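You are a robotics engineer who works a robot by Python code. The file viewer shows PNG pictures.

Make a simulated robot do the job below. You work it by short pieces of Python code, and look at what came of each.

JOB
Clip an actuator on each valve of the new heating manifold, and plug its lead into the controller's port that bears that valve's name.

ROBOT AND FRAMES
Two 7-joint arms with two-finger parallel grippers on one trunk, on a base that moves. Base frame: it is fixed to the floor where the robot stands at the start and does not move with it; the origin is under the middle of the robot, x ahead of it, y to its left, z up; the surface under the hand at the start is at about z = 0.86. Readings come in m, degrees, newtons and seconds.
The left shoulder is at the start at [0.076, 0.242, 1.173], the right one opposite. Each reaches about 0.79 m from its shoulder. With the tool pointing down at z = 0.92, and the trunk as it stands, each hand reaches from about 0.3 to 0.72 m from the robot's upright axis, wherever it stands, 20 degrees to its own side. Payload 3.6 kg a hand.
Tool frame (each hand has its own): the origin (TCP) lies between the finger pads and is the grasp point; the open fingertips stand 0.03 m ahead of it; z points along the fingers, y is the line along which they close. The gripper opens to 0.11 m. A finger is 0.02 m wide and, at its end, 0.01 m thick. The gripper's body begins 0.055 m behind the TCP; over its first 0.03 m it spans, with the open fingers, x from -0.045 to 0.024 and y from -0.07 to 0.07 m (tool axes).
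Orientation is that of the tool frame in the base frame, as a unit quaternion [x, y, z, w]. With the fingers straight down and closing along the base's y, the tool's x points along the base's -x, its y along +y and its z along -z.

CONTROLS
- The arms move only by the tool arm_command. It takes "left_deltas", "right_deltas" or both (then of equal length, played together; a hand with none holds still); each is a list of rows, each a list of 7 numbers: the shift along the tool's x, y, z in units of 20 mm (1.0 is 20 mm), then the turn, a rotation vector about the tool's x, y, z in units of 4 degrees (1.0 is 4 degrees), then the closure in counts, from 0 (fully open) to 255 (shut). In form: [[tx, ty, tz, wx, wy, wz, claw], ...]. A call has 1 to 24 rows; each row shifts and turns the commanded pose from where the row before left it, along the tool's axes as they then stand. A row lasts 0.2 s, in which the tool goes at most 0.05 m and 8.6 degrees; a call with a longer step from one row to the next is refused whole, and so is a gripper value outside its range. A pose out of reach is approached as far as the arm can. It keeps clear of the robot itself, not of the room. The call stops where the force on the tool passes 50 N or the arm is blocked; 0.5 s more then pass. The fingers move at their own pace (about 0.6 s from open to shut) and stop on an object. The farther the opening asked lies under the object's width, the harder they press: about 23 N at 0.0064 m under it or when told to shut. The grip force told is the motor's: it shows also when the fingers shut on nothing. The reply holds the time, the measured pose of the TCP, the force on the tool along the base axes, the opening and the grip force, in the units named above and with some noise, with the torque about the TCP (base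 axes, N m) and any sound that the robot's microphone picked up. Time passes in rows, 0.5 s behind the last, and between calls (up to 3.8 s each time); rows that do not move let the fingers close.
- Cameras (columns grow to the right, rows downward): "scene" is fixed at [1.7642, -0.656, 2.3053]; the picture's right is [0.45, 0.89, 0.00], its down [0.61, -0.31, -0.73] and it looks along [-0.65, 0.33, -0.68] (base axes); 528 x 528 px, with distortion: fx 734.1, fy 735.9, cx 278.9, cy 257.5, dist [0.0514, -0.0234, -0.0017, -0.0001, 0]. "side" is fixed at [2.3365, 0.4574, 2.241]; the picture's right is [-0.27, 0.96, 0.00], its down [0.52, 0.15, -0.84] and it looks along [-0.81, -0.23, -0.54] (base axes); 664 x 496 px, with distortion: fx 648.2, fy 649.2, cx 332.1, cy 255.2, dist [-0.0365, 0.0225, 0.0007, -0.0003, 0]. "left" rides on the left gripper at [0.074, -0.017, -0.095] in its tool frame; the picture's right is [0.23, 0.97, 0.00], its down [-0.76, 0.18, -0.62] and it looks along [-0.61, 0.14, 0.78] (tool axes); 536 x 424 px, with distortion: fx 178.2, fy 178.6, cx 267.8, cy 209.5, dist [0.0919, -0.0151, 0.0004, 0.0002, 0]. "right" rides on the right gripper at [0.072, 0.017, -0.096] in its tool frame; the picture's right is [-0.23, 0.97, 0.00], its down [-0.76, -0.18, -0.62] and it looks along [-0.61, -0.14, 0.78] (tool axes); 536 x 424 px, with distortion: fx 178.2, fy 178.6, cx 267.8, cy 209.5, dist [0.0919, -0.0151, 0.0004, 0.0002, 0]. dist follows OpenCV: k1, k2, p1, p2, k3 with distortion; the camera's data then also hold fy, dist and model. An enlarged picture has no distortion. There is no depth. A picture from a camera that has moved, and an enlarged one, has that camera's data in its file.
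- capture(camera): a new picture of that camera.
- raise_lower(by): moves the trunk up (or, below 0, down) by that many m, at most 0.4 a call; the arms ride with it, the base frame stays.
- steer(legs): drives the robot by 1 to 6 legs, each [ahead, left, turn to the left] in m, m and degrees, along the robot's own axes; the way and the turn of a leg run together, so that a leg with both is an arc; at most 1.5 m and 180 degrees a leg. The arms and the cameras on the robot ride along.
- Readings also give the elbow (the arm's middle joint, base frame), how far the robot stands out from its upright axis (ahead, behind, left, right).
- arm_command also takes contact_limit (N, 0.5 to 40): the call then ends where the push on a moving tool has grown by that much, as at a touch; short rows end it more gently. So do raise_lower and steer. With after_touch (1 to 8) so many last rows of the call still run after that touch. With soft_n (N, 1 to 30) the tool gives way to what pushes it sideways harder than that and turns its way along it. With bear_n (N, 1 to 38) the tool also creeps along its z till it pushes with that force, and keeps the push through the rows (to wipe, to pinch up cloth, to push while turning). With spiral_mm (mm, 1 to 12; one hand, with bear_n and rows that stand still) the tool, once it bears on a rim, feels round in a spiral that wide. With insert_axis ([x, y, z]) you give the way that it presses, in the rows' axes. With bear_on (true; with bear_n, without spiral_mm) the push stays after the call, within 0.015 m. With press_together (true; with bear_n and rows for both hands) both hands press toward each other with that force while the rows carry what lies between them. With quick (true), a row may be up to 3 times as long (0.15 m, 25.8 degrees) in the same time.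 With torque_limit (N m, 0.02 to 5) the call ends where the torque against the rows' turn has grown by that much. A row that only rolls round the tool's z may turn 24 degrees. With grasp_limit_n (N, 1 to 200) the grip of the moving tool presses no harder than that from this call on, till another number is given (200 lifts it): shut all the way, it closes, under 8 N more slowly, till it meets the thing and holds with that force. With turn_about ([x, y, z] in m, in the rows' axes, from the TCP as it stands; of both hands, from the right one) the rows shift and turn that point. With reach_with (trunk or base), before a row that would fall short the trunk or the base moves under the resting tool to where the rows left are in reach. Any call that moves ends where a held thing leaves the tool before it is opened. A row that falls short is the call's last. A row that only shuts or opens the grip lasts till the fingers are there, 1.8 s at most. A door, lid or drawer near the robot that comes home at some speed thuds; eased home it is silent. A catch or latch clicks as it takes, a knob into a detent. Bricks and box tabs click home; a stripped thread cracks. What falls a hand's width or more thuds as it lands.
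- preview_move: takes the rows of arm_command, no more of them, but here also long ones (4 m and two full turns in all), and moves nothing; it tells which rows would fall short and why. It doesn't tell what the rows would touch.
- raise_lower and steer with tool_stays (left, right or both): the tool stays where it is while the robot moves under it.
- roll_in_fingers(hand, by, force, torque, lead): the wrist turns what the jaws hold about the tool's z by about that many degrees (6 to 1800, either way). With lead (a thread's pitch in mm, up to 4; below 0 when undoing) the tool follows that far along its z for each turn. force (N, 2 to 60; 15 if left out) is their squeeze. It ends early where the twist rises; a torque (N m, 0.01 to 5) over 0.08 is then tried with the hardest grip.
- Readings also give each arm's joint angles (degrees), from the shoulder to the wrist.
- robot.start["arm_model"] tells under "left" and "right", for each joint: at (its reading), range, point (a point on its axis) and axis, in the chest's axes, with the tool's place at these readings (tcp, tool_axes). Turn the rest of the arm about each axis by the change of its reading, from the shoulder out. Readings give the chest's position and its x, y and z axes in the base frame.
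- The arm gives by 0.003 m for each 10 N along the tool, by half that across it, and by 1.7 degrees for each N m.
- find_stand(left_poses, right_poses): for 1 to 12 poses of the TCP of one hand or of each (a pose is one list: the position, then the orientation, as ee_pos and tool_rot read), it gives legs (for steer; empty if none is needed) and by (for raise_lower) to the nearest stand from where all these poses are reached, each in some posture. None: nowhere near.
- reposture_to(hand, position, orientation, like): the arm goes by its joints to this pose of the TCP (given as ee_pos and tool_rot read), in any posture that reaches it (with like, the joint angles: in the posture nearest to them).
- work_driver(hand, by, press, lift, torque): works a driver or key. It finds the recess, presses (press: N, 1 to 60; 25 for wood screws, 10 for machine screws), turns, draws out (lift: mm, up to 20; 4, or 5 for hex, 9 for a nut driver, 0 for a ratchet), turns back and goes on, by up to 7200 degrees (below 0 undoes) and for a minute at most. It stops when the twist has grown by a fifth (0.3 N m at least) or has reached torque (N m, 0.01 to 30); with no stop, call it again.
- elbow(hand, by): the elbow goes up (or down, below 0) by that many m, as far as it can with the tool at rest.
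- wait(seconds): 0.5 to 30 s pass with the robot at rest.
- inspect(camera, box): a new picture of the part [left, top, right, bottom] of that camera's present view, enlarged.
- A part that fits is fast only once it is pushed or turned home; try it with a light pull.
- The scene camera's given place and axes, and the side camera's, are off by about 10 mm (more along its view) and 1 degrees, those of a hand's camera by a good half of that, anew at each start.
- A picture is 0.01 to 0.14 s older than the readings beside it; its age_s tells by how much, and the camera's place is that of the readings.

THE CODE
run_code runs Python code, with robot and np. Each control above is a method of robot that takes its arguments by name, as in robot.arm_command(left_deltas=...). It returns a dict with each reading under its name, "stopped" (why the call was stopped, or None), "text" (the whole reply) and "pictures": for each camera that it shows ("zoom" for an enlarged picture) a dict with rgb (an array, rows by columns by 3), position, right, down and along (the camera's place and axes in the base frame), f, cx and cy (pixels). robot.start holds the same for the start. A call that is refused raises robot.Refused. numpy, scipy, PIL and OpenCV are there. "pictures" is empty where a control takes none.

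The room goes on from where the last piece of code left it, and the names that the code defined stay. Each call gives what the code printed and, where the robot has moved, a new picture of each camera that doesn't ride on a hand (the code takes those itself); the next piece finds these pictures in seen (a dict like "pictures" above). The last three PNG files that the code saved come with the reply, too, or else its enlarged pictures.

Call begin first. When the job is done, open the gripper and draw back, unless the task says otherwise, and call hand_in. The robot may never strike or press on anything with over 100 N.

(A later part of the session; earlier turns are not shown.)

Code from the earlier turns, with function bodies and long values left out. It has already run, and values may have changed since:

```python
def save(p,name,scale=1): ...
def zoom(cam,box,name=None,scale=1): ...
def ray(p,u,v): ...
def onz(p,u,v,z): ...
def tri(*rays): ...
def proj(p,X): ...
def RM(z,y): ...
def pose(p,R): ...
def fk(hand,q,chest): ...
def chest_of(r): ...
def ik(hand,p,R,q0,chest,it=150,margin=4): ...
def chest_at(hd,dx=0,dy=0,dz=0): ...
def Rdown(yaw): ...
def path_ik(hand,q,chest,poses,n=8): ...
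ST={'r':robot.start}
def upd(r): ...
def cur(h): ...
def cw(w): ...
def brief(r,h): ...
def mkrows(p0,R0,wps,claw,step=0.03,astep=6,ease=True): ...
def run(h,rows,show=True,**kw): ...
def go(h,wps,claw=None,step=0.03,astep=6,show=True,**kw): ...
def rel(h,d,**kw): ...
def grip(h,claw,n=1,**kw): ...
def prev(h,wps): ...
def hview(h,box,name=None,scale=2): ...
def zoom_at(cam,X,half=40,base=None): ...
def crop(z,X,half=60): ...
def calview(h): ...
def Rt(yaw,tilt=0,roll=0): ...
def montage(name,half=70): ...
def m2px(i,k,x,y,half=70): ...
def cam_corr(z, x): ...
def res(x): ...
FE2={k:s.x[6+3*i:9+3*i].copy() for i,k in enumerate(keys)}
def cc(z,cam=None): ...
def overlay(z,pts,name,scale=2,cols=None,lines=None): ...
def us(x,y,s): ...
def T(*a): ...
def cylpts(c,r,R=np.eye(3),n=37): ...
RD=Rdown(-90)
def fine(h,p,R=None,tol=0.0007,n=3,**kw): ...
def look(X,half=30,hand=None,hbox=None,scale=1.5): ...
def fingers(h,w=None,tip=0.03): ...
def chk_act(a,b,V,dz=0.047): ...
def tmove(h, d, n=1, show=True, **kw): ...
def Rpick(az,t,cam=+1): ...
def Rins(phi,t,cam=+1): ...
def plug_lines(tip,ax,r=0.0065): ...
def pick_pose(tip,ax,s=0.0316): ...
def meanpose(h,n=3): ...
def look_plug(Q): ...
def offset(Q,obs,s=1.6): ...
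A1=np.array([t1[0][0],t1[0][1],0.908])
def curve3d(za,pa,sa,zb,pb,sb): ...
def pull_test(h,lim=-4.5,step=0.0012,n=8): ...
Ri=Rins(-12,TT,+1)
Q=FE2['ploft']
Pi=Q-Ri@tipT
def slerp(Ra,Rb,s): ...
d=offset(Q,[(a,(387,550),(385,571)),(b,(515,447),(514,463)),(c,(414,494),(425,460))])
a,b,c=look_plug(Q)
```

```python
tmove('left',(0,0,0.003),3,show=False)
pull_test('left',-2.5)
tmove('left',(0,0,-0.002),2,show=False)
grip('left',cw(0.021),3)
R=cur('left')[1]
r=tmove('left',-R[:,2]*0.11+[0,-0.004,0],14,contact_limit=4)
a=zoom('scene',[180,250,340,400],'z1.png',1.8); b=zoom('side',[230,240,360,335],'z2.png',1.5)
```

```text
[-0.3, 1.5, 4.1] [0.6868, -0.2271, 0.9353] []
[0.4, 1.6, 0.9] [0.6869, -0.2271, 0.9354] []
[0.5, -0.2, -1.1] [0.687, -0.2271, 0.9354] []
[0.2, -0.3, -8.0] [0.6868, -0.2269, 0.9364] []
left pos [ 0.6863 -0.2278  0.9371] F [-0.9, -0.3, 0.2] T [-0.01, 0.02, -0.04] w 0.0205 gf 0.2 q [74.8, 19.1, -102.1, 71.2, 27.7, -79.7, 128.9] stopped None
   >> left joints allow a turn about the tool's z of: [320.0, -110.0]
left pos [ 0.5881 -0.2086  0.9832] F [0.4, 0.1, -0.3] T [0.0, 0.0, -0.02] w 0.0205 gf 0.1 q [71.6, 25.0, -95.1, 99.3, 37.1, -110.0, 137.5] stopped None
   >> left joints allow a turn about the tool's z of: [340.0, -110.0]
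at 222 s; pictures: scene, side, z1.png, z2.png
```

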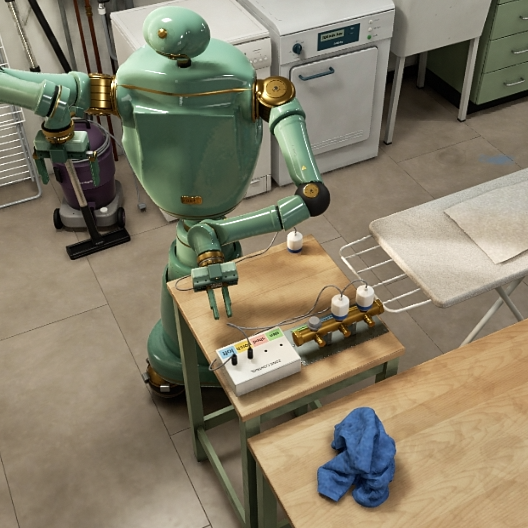

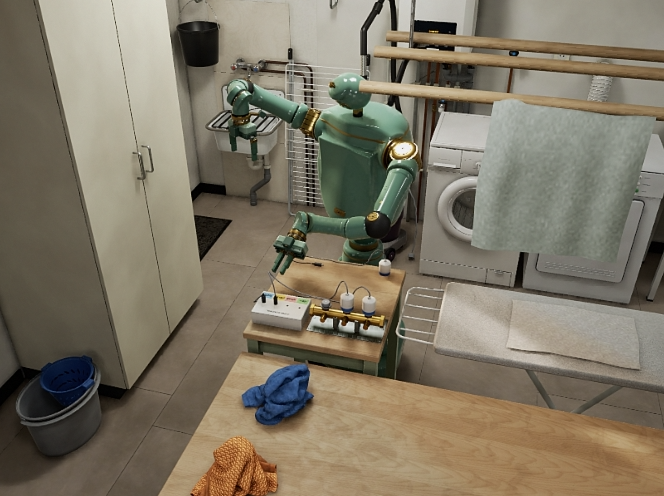

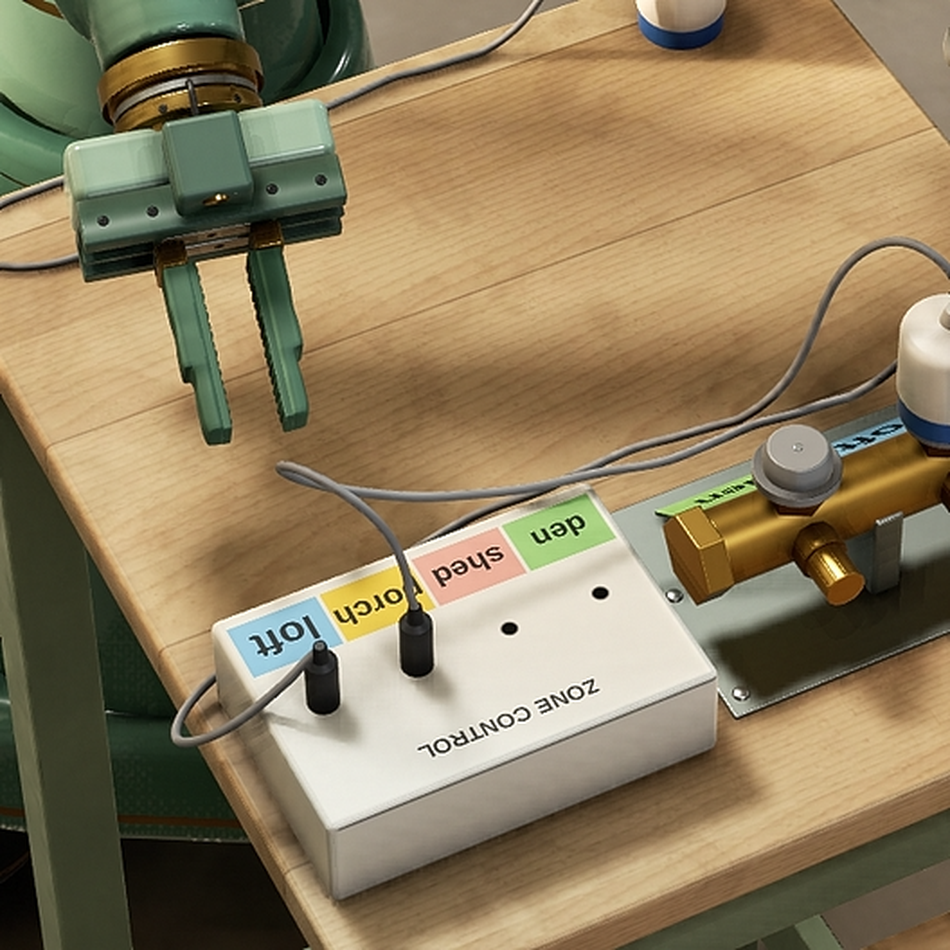

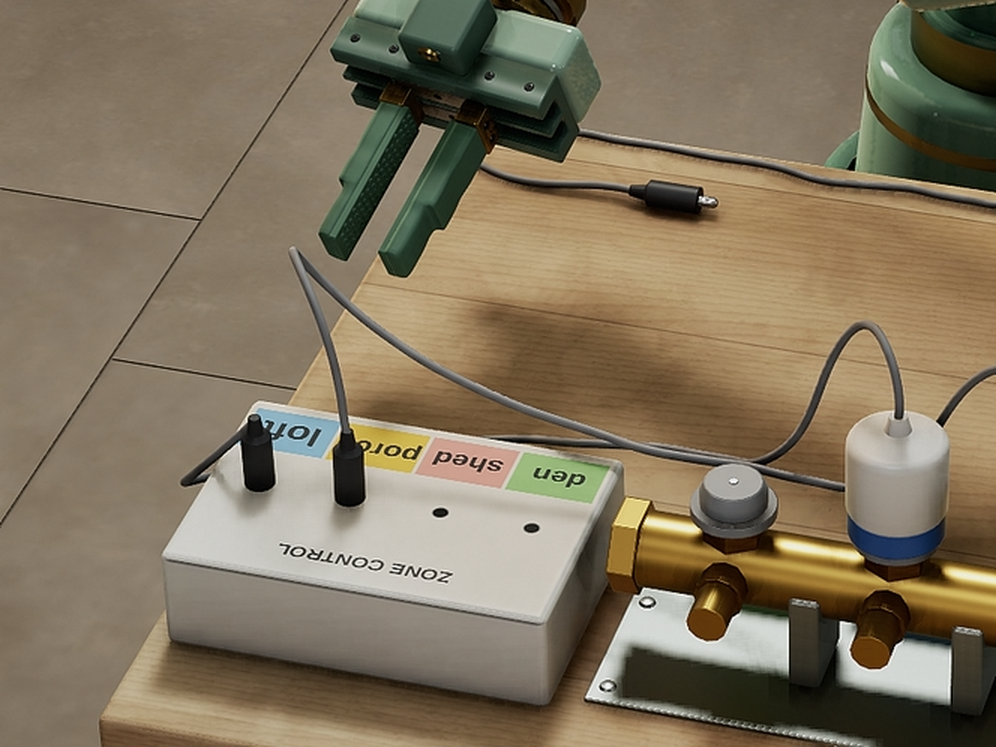

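```python
a2=zoom_at('scene',Q+[0,0,0.015],14); b2=zoom_at('side',Q+[0,0,0.015],14); save(a2,'z1.png',1.6); save(b2,'z2.png',1.6)
c=hview('left',[225,70,325,170],'z3.png',1.6)
```

```text
at 222 s; pictures: z1.png, z2.png, z3.png
```

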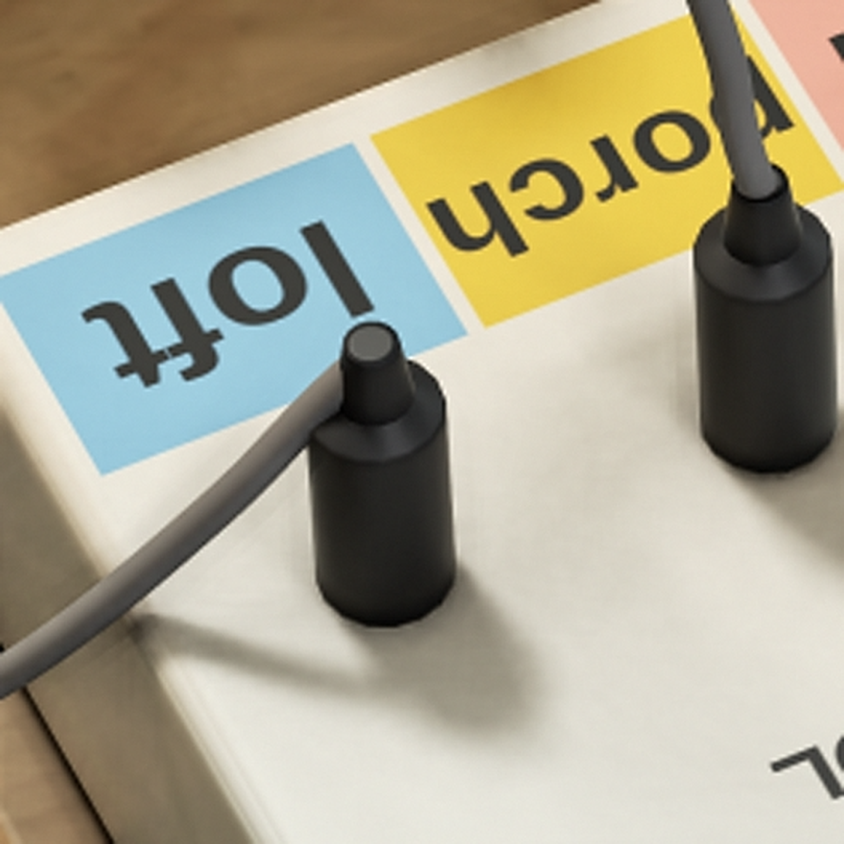

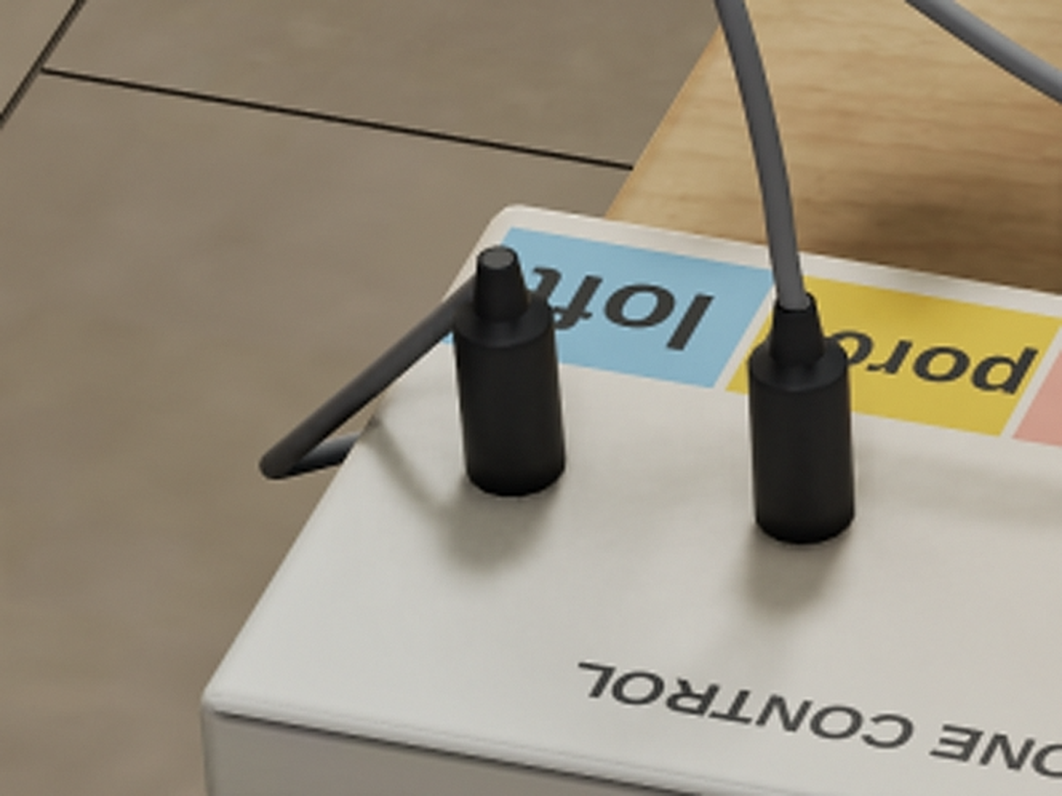

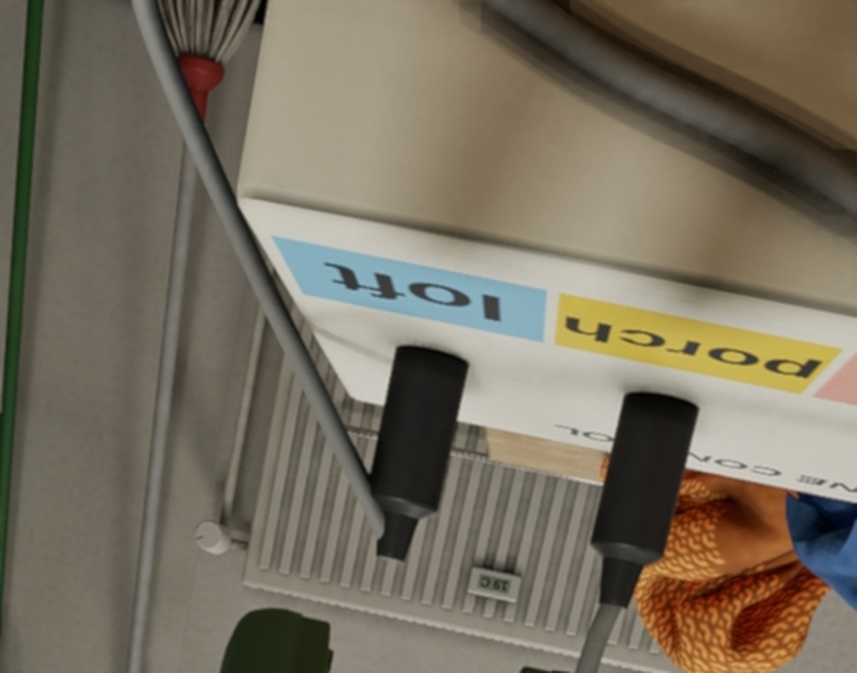

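```python
tmove('left',(-0.01,0.02,0.10),8,contact_limit=4)
go('left',[((0.55,-0.02,1.08),RD)],claw=cw(0.07),astep=6)
r=upd(robot.steer(legs=[[-0.08,0.01,0]])); brief(r,'left'); print(r['robot x, y, heading'],r['chest position'])
W=[(A1+[0.02,0,0.10],RD),(A1+[0,0,0.07],RD),(A1,RD)]
prev('left',W)
for (q,e,el) in path_ik('left',ST['r']['left_joint angles'],chest_of(ST['r']),W,n=12): print('    ',q.round(0),round(e,4),el.round(2))
```

```text
left pos [ 0.5781 -0.1903  1.0839] F [1.1, 0.2, -0.4] T [0.0, 0.0, -0.01] w 0.0205 gf 0.1 q [76.3, 30.0, -84.9, 113.3, 51.8, -124.5, 135.7] stopped None
   >> left joints allow a turn about the tool's z of: [340.0, -110.0]
left pos [ 0.5499 -0.02    1.0799] F [0.6, -0.2, -0.6] T [0.02, -0.03, 0.01] w 0.0703 gf 0.0 q [95.1, 57.4, -86.3, 110.0, 128.7, -114.0, 29.6] stopped None
   >> left joints allow a turn about the tool's z of: [230.0, -160.0]
   err mm [-0.1  0.  -0.1] deg [-0.24  0.24 -0.4 ]
left pos [0.4868 0.0282 1.0781] F [0.8, -0.7, 0.8] T [0.03, 0.0, 0.01] w 0.0703 gf 0.1 q [95.0, 57.4, -86.3, 110.0, 128.5, -114.0, 29.7] stopped None
[-0.0359, 0.0105, -29.8] [-0.0073, -0.0104, 1.2541]
every row is in reach
     [  83.   77.  -90.  138.  111. -102.   32.] 0.0 [0.36 0.4  1.23]
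     [ 78.  77. -92. 140. 102. -97.  34.] 0.0015 [0.36 0.4  1.22]
     [ 69.  73. -97. 134.  86. -87.  31.] 0.0001 [0.37 0.39 1.19]
at 232 s; pictures: scene, side
```

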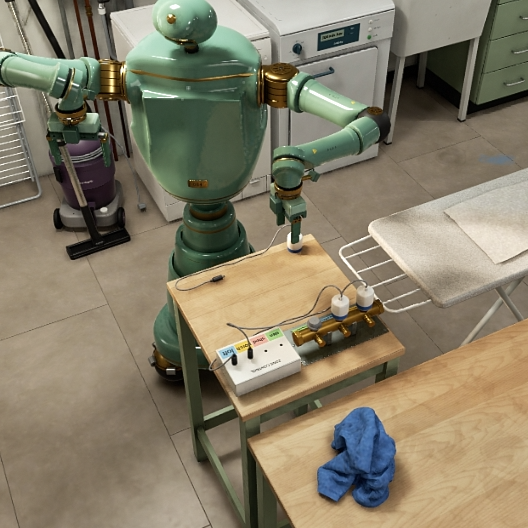

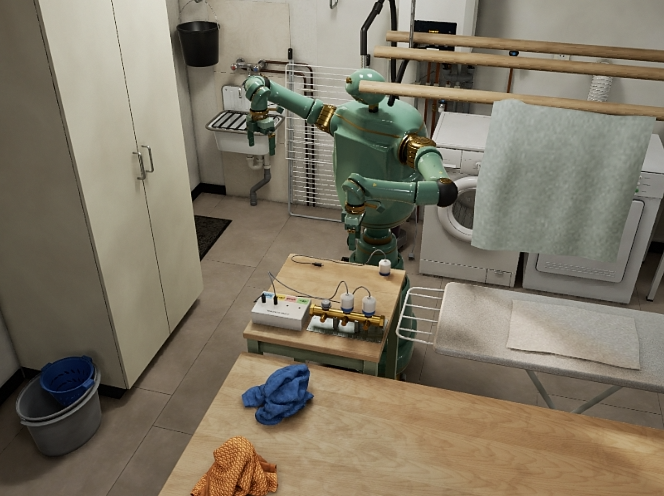

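```python
R2=Rdown(-55); A1[2]=0.910
W=[(A1+[0.03,0,0.10],R2),(A1+[0.005,0,0.075],R2),(A1+[0,0,0.042],R2)]
prev('left',W+[(A1,R2)])
go('left',W,claw=cw(0.07),step=0.015)
a,b,c=look(A1,30,'left')
```

```text
every row is in reach
left pos [0.363  0.1152 0.952 ] F [0.1, -0.3, 0.1] T [-0.02, -0.03, 0.02] w 0.0703 gf 0.0 q [77.4, 75.0, -97.0, 138.4, 96.0, -93.0, 68.3] stopped None
   >> left joints allow a turn about the tool's z of: [240.0, -100.0]
   err mm [-0.5 -0.1 -0. ] deg [ 0.2  -0.11 -0.28]
at 235 s; pictures: scene, side, z1.png, z2.png, z3.png
```

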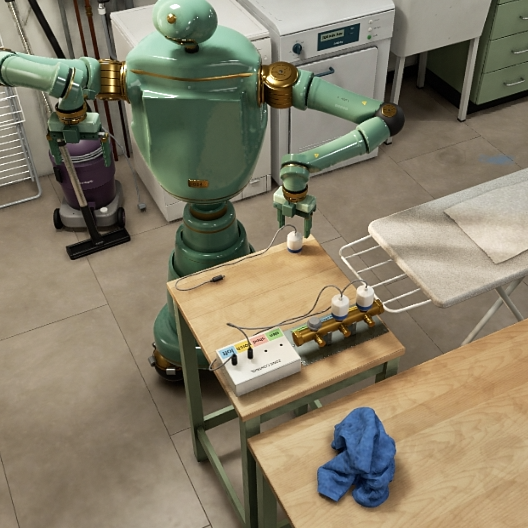

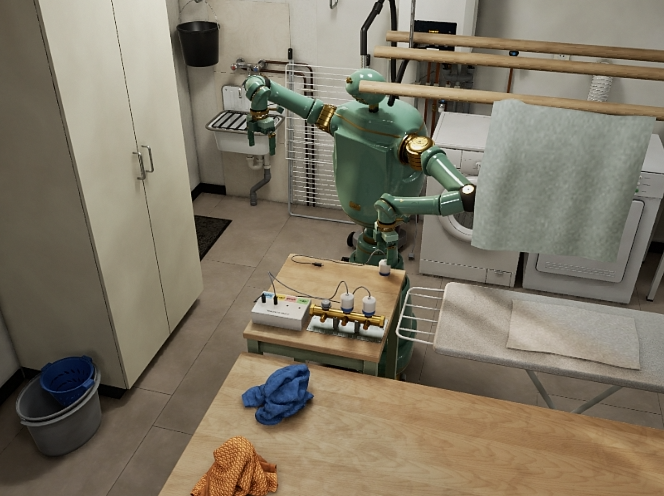

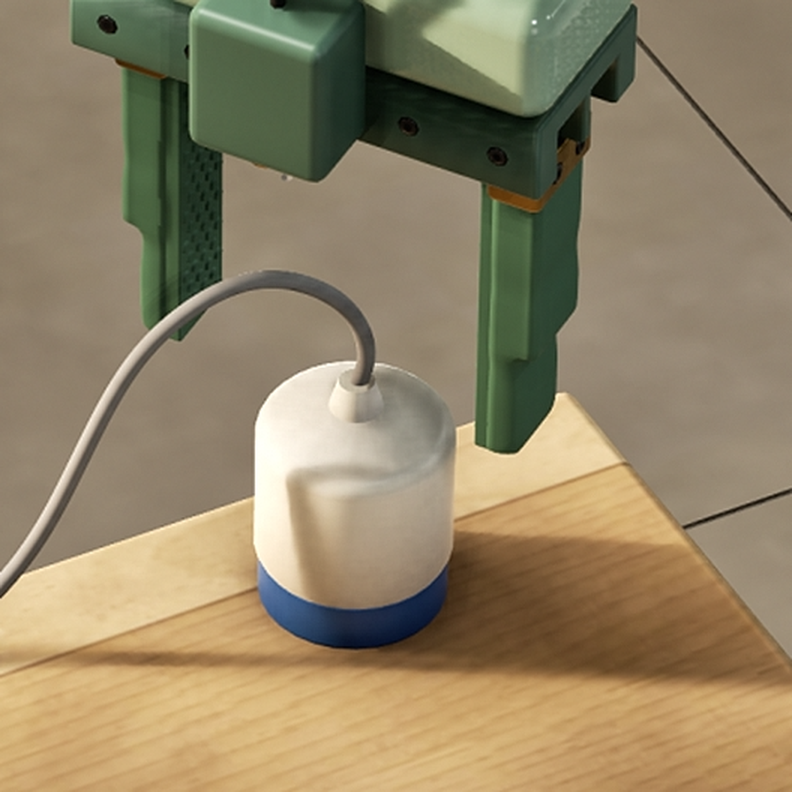

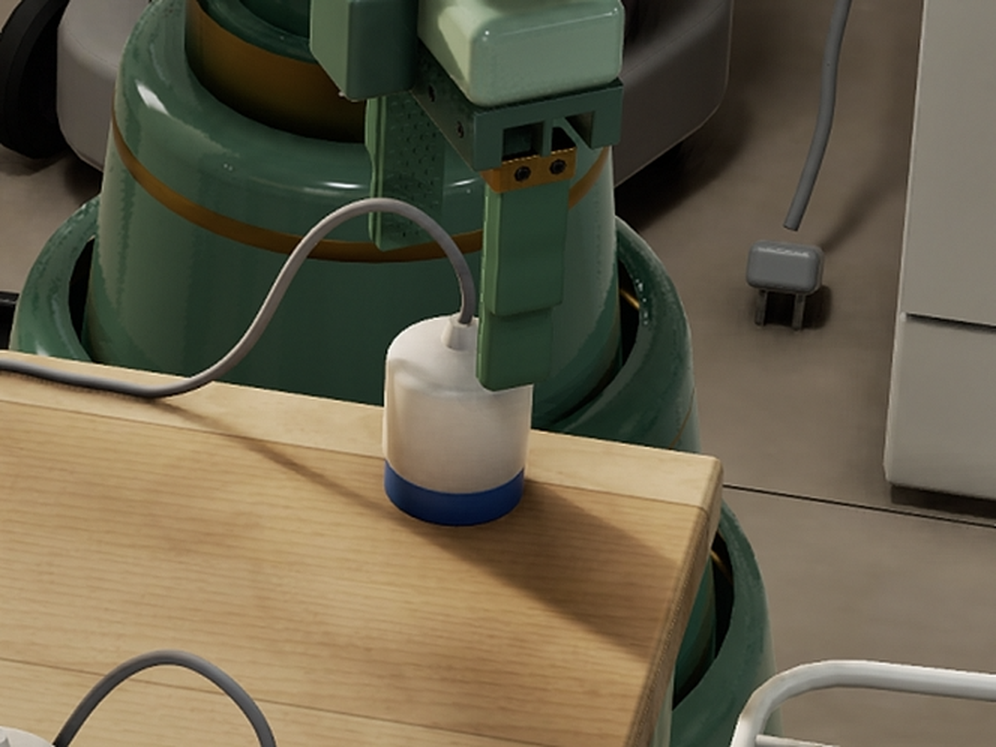

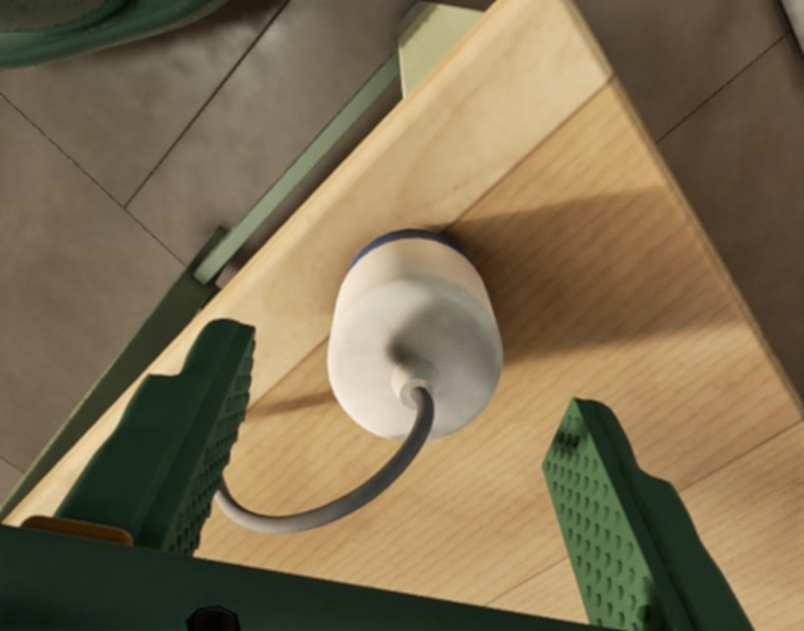

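```python
nip=onz(cc(c),*us(417,391,1.5),0.9222); print(nip, c['tR'].T@(nip-c['tp']))
p,R=cur('left'); d=(nip-p)*[1,1,0]
r=tmove('left',d+[0,0,0.910-p[2]],12,contact_limit=5)
c=hview('left',[170,60,370,240],'z1.png',1.5)
grip('left',cw(0.048),2); grip('left',255,1)
G1=cur('left')[0].copy()
tmove('left',(0.006,0,0.04),6)
go('left',[((0.46,0.075,0.99),Rdown(-72))],step=0.012,astep=3)
r=upd(robot.steer(legs=[[0.075,-0.01,0]])); brief(r,'left'); print(r['robot x, y, heading'],r['chest position'])
a=zoom('scene',[160,200,400,400],'z2.png',1.8)
X=(0.68,-0.02,0.95)
a=zoom_at('scene',X,42); b=zoom_at('side',X,36); save(a,'z1.png',2); save(b,'z3.png',1.6)
```

```text
[0.3645 0.1155 0.9222] [-0.0007  0.0013  0.0298]
left pos [0.3657 0.114  0.9106] F [-0.6, 0.0, -0.5] T [-0.02, -0.02, 0.02] w 0.0703 gf 0.1 q [71.4, 72.3, -98.9, 133.8, 87.2, -87.1, 66.8] stopped None
   >> left joints allow a turn about the tool's z of: [230.0, -100.0]
left pos [0.3653 0.1142 0.9108] F [0.6, 0.0, 0.7] T [0.03, 0.0, 0.02] w 0.0483 gf 0.1 q [71.4, 72.4, -98.9, 133.9, 87.2, -87.1, 66.7] stopped None
   >> left joints allow a turn about the tool's z of: [230.0, -100.0]
left pos [0.3658 0.1141 0.9107] F [-0.9, 0.7, 1.9] T [0.02, 0.02, 0.02] w 0.0426 gf 23.2 q [71.4, 72.3, -98.8, 133.8, 87.2, -87.2, 66.8] stopped None
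   >> left joints allow a turn about the tool's z of: [230.0, -100.0]
left pos [0.3708 0.1145 0.9515] F [-0.1, 0.0, -1.2] T [0.0, 0.02, -0.02] w 0.0426 gf 23.2 q [76.6, 74.8, -95.8, 136.8, 96.4, -92.9, 67.3] stopped None
   >> left joints allow a turn about the tool's z of: [240.0, -100.0]
left pos [0.4604 0.0745 0.9905] F [0.6, 0.3, -1.2] T [-0.02, 0.03, -0.02] w 0.0426 gf 22.4 q [84.9, 66.2, -91.5, 118.3, 111.3, -98.7, 40.6] stopped None
   >> left joints allow a turn about the tool's z of: [220.0, -130.0]
   err mm [ 0.4 -0.5  0.5] deg [-0.19  0.13 -0.18]
left pos [0.5213 0.0278 0.99  ] F [0.9, -1.0, -1.2] T [0.0, 0.04, 0.02] w 0.0426 gf 22.9 q [84.8, 66.2, -91.5, 118.4, 111.2, -98.7, 40.7] stopped None
[0.0236, -0.0377, -29.6] [0.0549, -0.0572, 1.2537]
at 245 s; pictures: scene, side, z2.png, z1.png, z3.png
```

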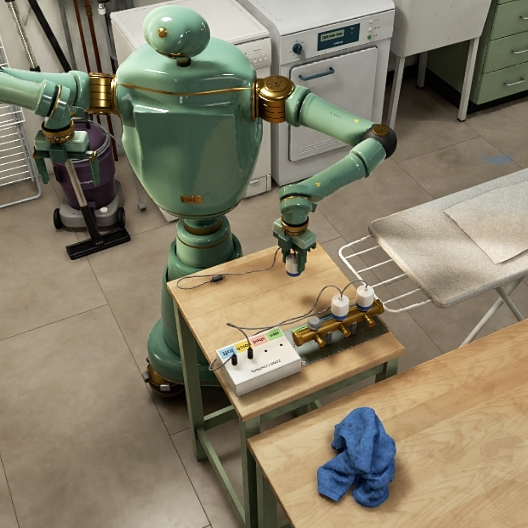

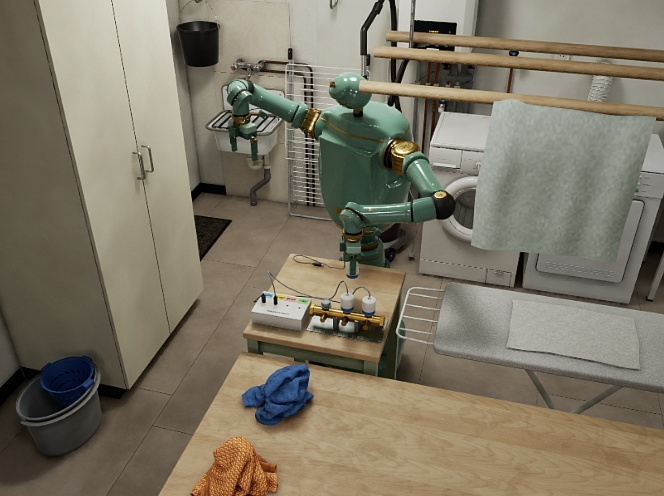

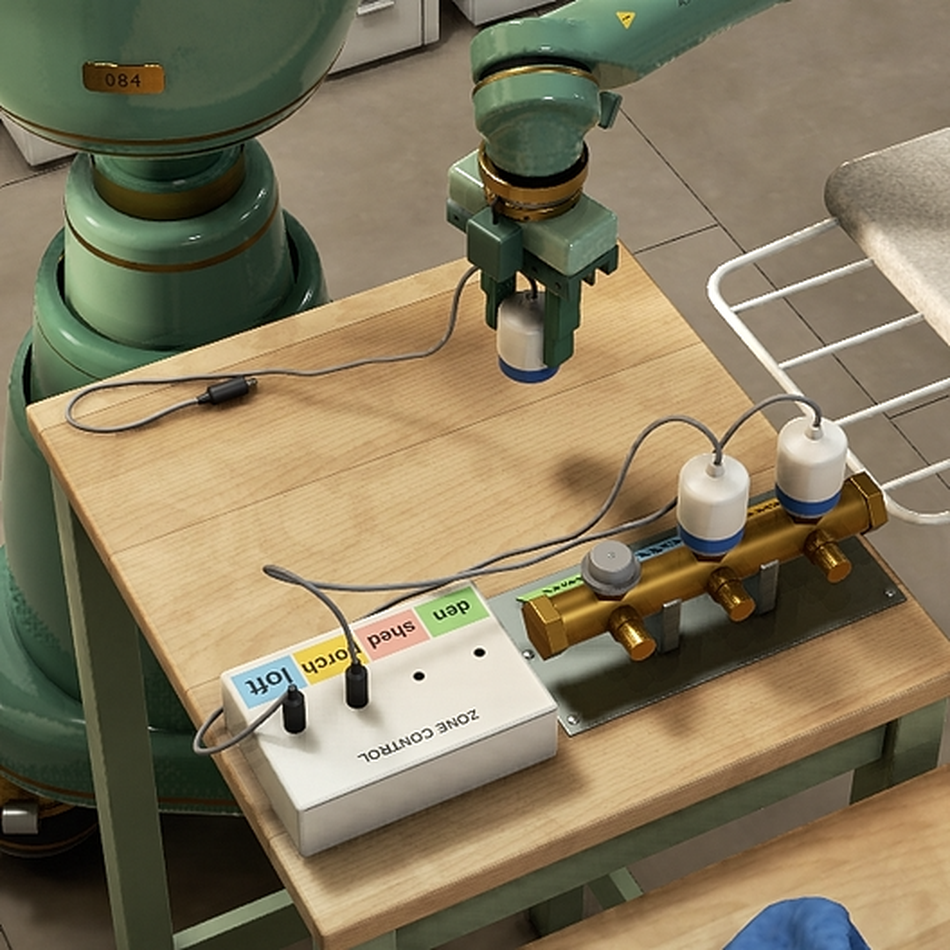

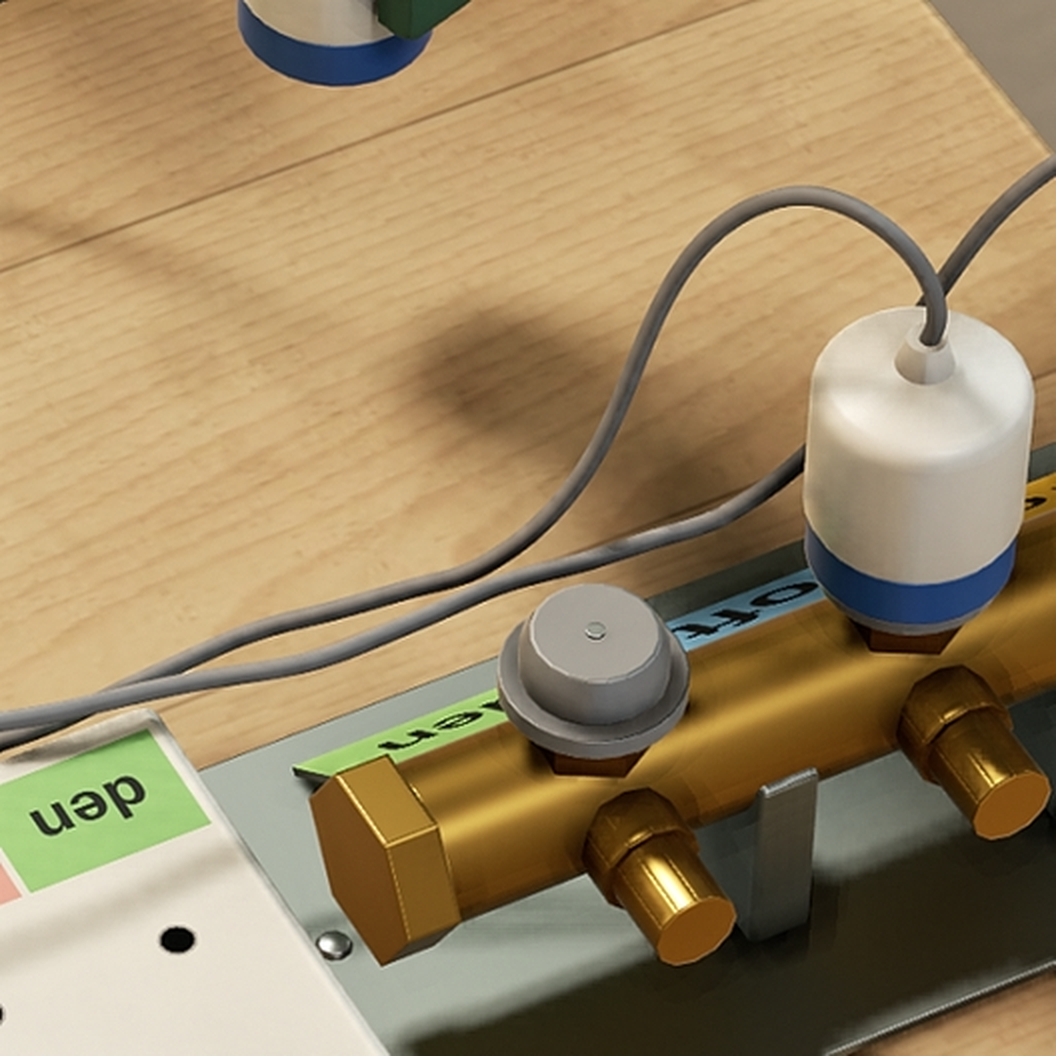

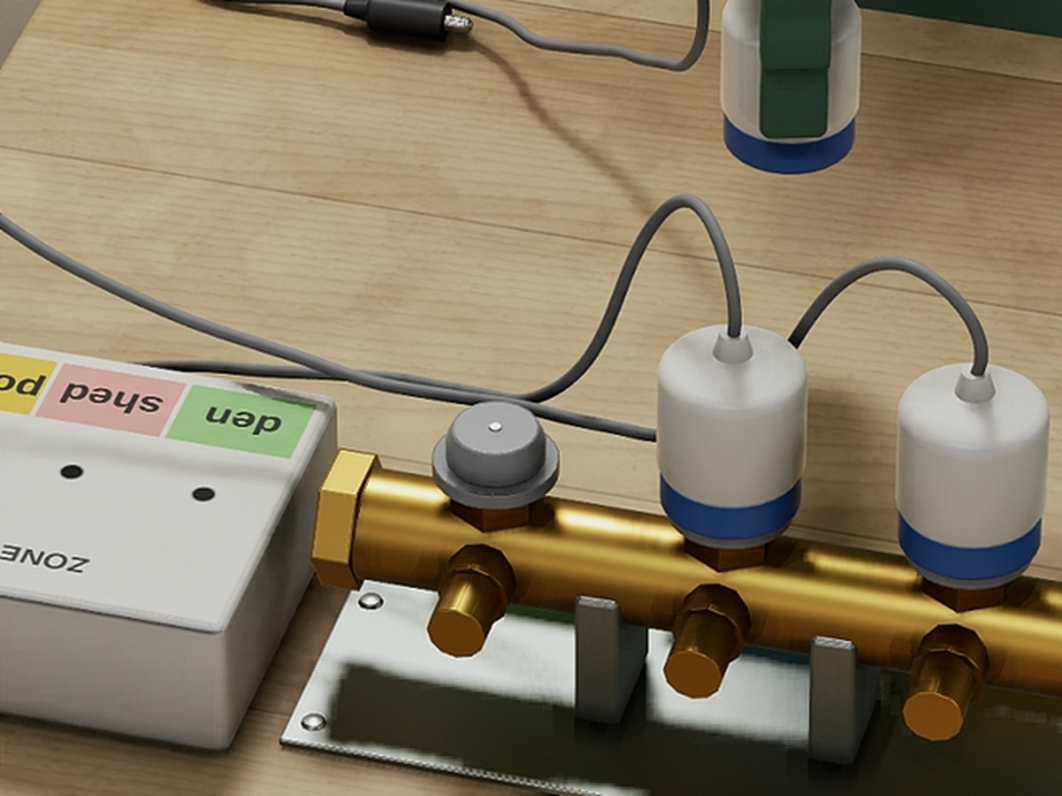

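```python
print('loft lead')
for X,e in curve3d(a,[(880,220),(800,196),(720,228),(665,295),(630,380),(595,455),(545,520),(490,563),(420,587),(300,616),(200,655)],2,b,[(735,335),(728,260),(708,215),(683,200),(655,220),(625,275),(600,340),(570,381),(530,399),(480,392),(400,378),(320,374),(230,368),(140,366)],1.6): print(X,e[0],'d den',round(np.linalg.norm((X-FE2['vden'])[:2]),3))
print('porch lead')
for X,e in curve3d(a,[(790,470),(720,517),(630,547),(520,577),(430,612),(330,655),(200,680),(100,702),(10,722)],2,b,[(700,440),(655,434),(600,424),(530,405),(450,395),(380,384),(300,358),(200,324),(100,280),(0,220)],1.6): print(X,e[0],'d den',round(np.linalg.norm((X-FE2['vden'])[:2]),3))
```

```text
loft lead
[0.7009 0.0504 1.0325] 0.0001 d den 0.066
[0.6868 0.0407 1.0307] 0.0003 d den 0.061
[0.6577 0.0409 0.9958] 0.0001 d den 0.077
[0.6749 0.0183 1.0028] 0.0 d den 0.049
[0.6744 0.0116 0.9812] 0.0 d den 0.045
[0.6733 0.005  0.9615] 0.0 d den 0.042
[ 0.6714 -0.0049  0.9452] 0.0001 d den 0.04
[ 0.669  -0.0159  0.9359] 0.0001 d den 0.041
[ 0.6659 -0.0303  0.9325] 0.0 d den 0.047
[ 0.6574 -0.0531  0.9268] 0.0 d den 0.065
[ 0.6538 -0.074   0.9221] 0.0 d den 0.081
porch lead
[0.6871 0.0428 0.9483] 0.0025 d den 0.063
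[0.685  0.028  0.9432] 0.0 d den 0.05
[0.6829 0.0085 0.9418] 0.0 d den 0.036
[ 0.6811 -0.0159  0.9432] 0.0 d den 0.029
[ 0.6789 -0.0352  0.9403] 0.0 d den 0.037
[ 0.6805 -0.0587  0.9409] 0.0 d den 0.053
[ 0.6734 -0.0842  0.9393] 0.0 d den 0.078
[ 0.6726 -0.1061  0.9431] 0.0 d den 0.098
[ 0.6746 -0.1269  0.9496] 0.0 d den 0.117
at 245 s; pictures: none, as the robot has not moved
```

```python
V=FE2['vden']; R3=Rdown(-105)
W=[((0.60,-0.035,1.02),Rdown(-98)),((0.70,-0.04,1.02),R3),((V[0],V[1]+0.002,1.014),R3)]
prev('left',W+[((V[0],V[1],0.985),R3)])
go('left',W[:1],step=0.012,astep=3)
go('left',W[1:],step=0.008,astep=3,contact_limit=5)
a=zoom_at('scene',(V[0],V[1],0.97),22); b=zoom_at('side',(V[0],V[1],0.97),22)
chk_act(a,b,V,dz=0.0495)
z=zoom('scene',[160,220,400,400],'z3.png',1.8)
```

```text
every row is in reach
left pos [ 0.5973 -0.0344  1.0205] F [-0.9, 0.0, -0.8] T [0.02, -0.01, 0.0] w 0.0426 gf 22.9 q [87.4, 51.3, -86.5, 95.1, 118.4, -106.6, 9.4] stopped None
   >> left joints allow a turn about the tool's z of: [190.0, -170.0]
   err mm [-2.7  0.6  0.5] deg [ 0.31 -0.18 -0.03]
left pos [ 0.7126 -0.0143  1.0126] F [-0.9, 0.1, -1.2] T [-0.02, 0.02, -0.02] w 0.0426 gf 22.8 q [85.1, 41.4, -79.9, 60.1, 116.5, -107.8, -22.9] stopped None
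   >> left joints allow a turn about the tool's z of: [150.0, -210.0]
   err mm [ 2.4 -1.  -1.4] deg [-0.39  0.13 -0.11]
at 254 s; pictures: scene, side, z1.png, z2.png, z3.png
```

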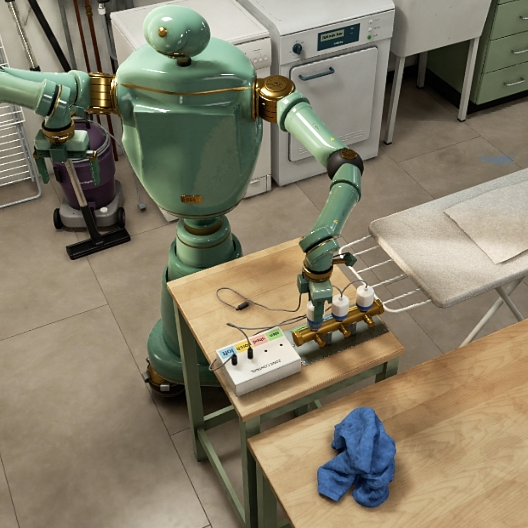

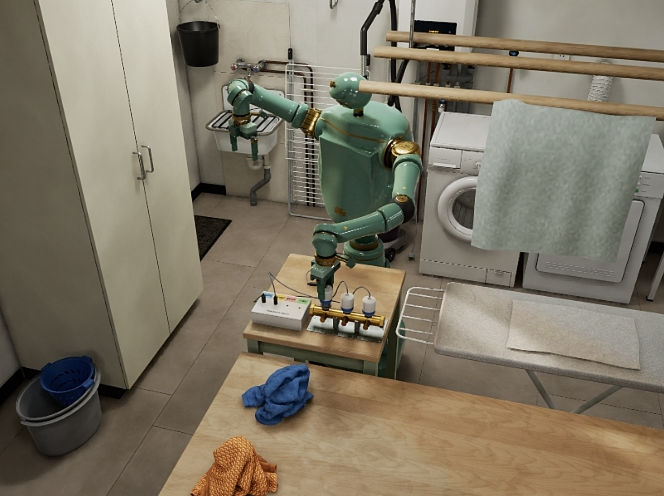

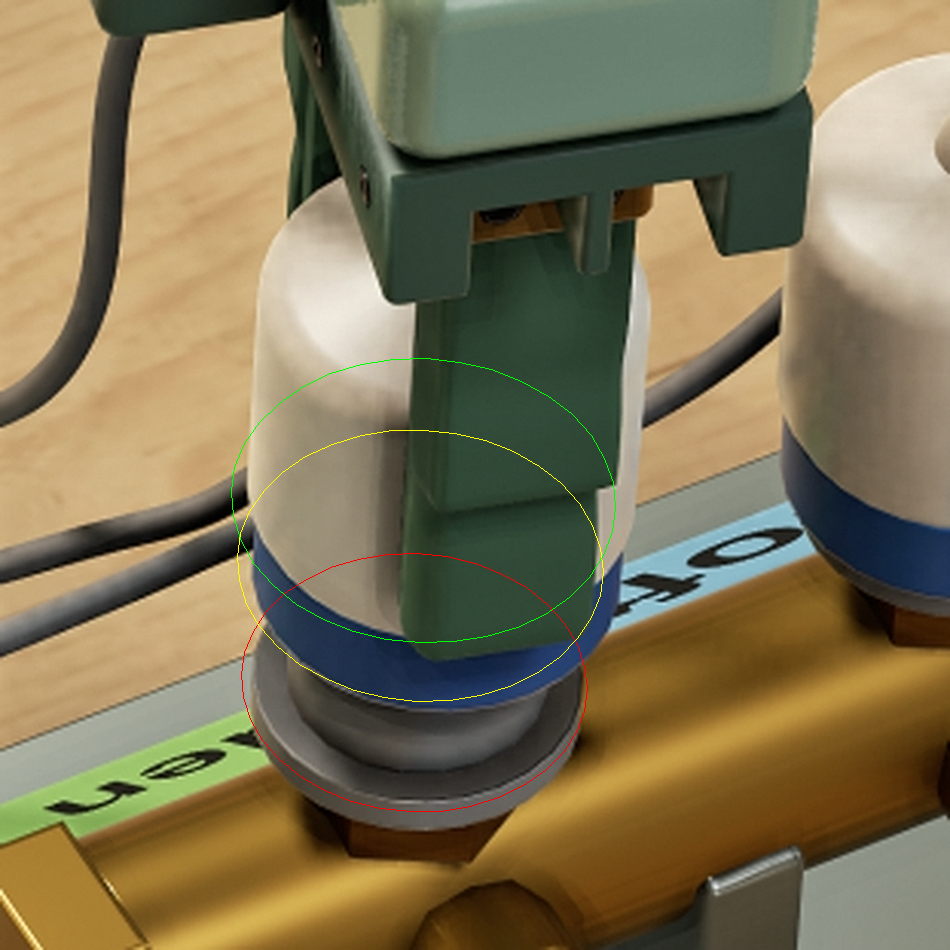

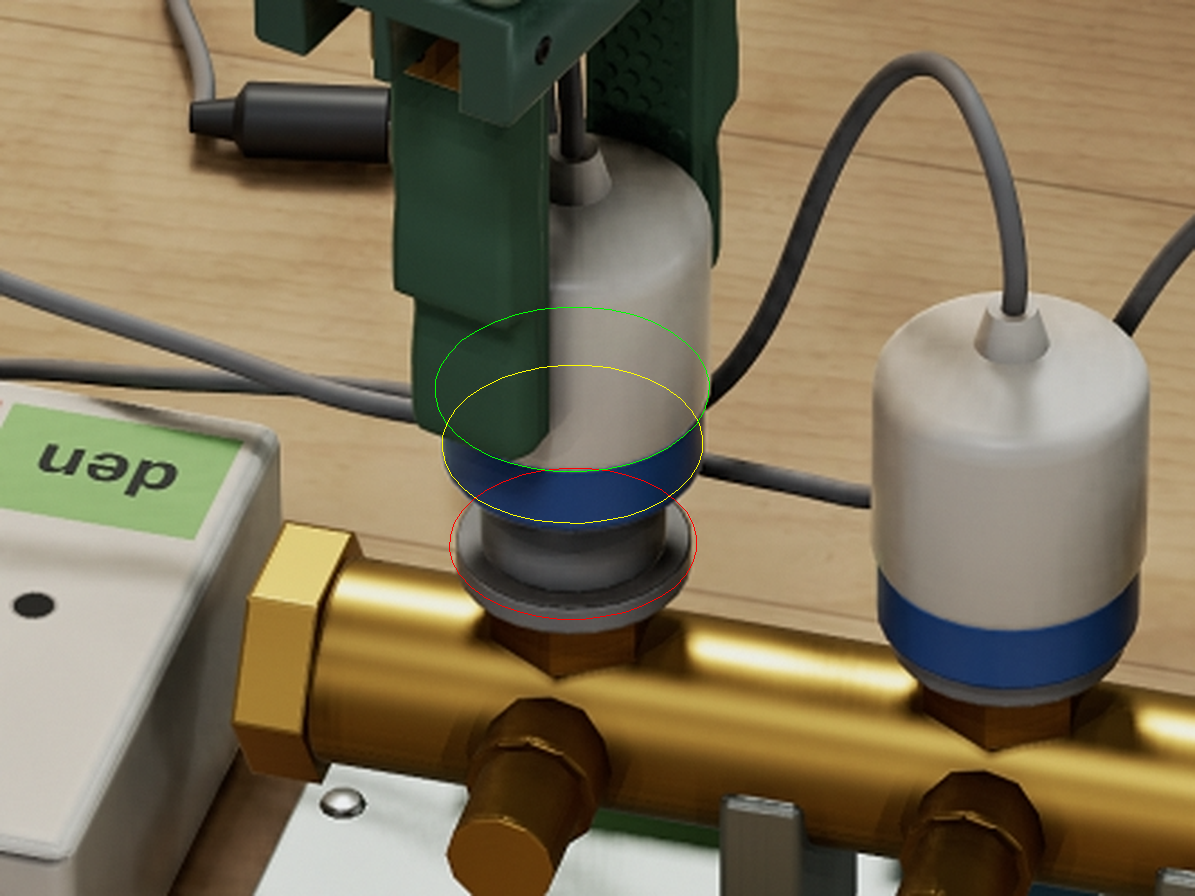

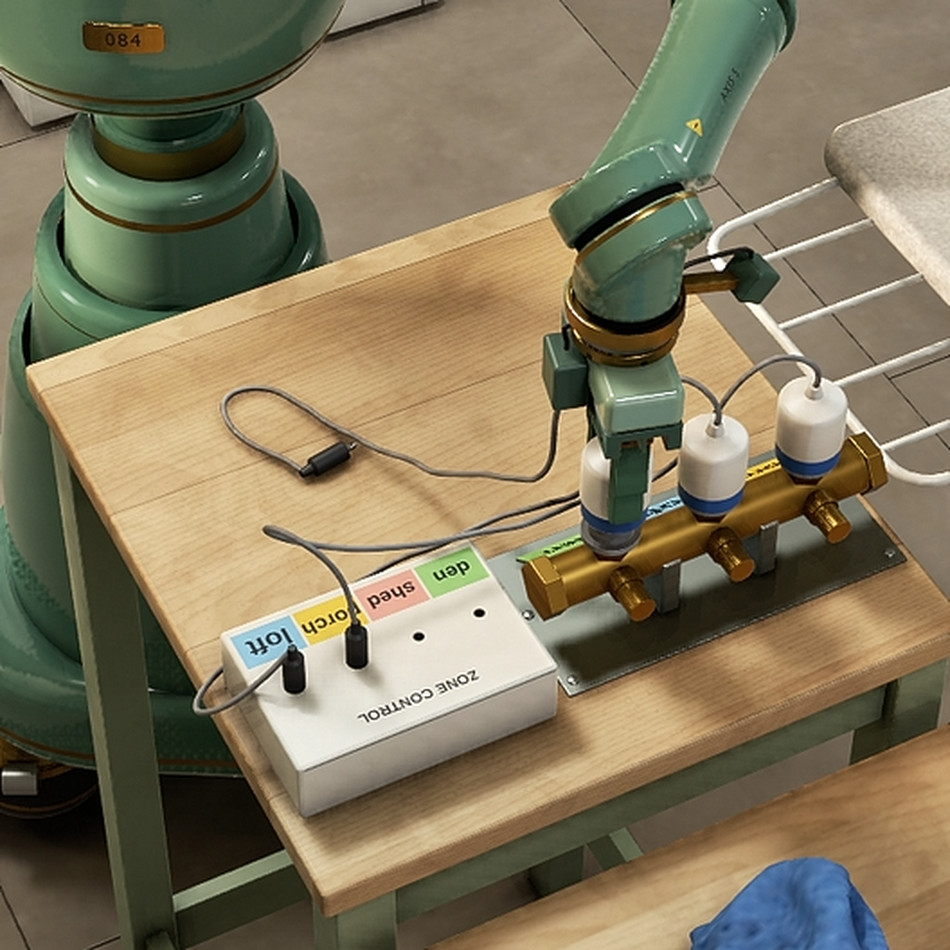

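```python
tmove('left',(-0.002,-0.0006,-0.002),2)
r=tmove('left',(0,0,-0.028),18,contact_limit=12)
a=zoom_at('scene',(V[0],V[1],0.97),22); b=zoom_at('side',(V[0],V[1],0.97),22); save(a,'z1.png',1.5); save(b,'z2.png',1.5)
```

```text
left pos [ 0.7106 -0.0154  1.0105] F [0.0, 0.5, -1.3] T [0.02, 0.0, 0.0] w 0.0426 gf 22.9 q [84.9, 41.7, -79.9, 60.9, 116.4, -107.5, -22.5] stopped None
   >> left joints allow a turn about the tool's z of: [150.0, -200.0]
left pos [ 0.7108 -0.0144  0.9927] F [-2.1, 0.6, 1.6] T [0.04, -0.07, 0.03] w 0.0426 gf 22.6 q [82.9, 41.1, -79.6, 59.9, 114.3, -105.2, -24.0] stopped stopped in row 16 (left hand): the force on the tool changed by as much as was asked; the commanded pose now lies on the row's line, as far along as the tool got
   >> left joints allow a turn about the tool's z of: [150.0, -200.0] | heard: snap | stopped in row 16 (left hand): the force on the tool changed by as much as was asked; the commanded pose now lies on the row's line, as far along as the tool got
at 258 s; pictures: scene, side, z1.png, z2.png
```

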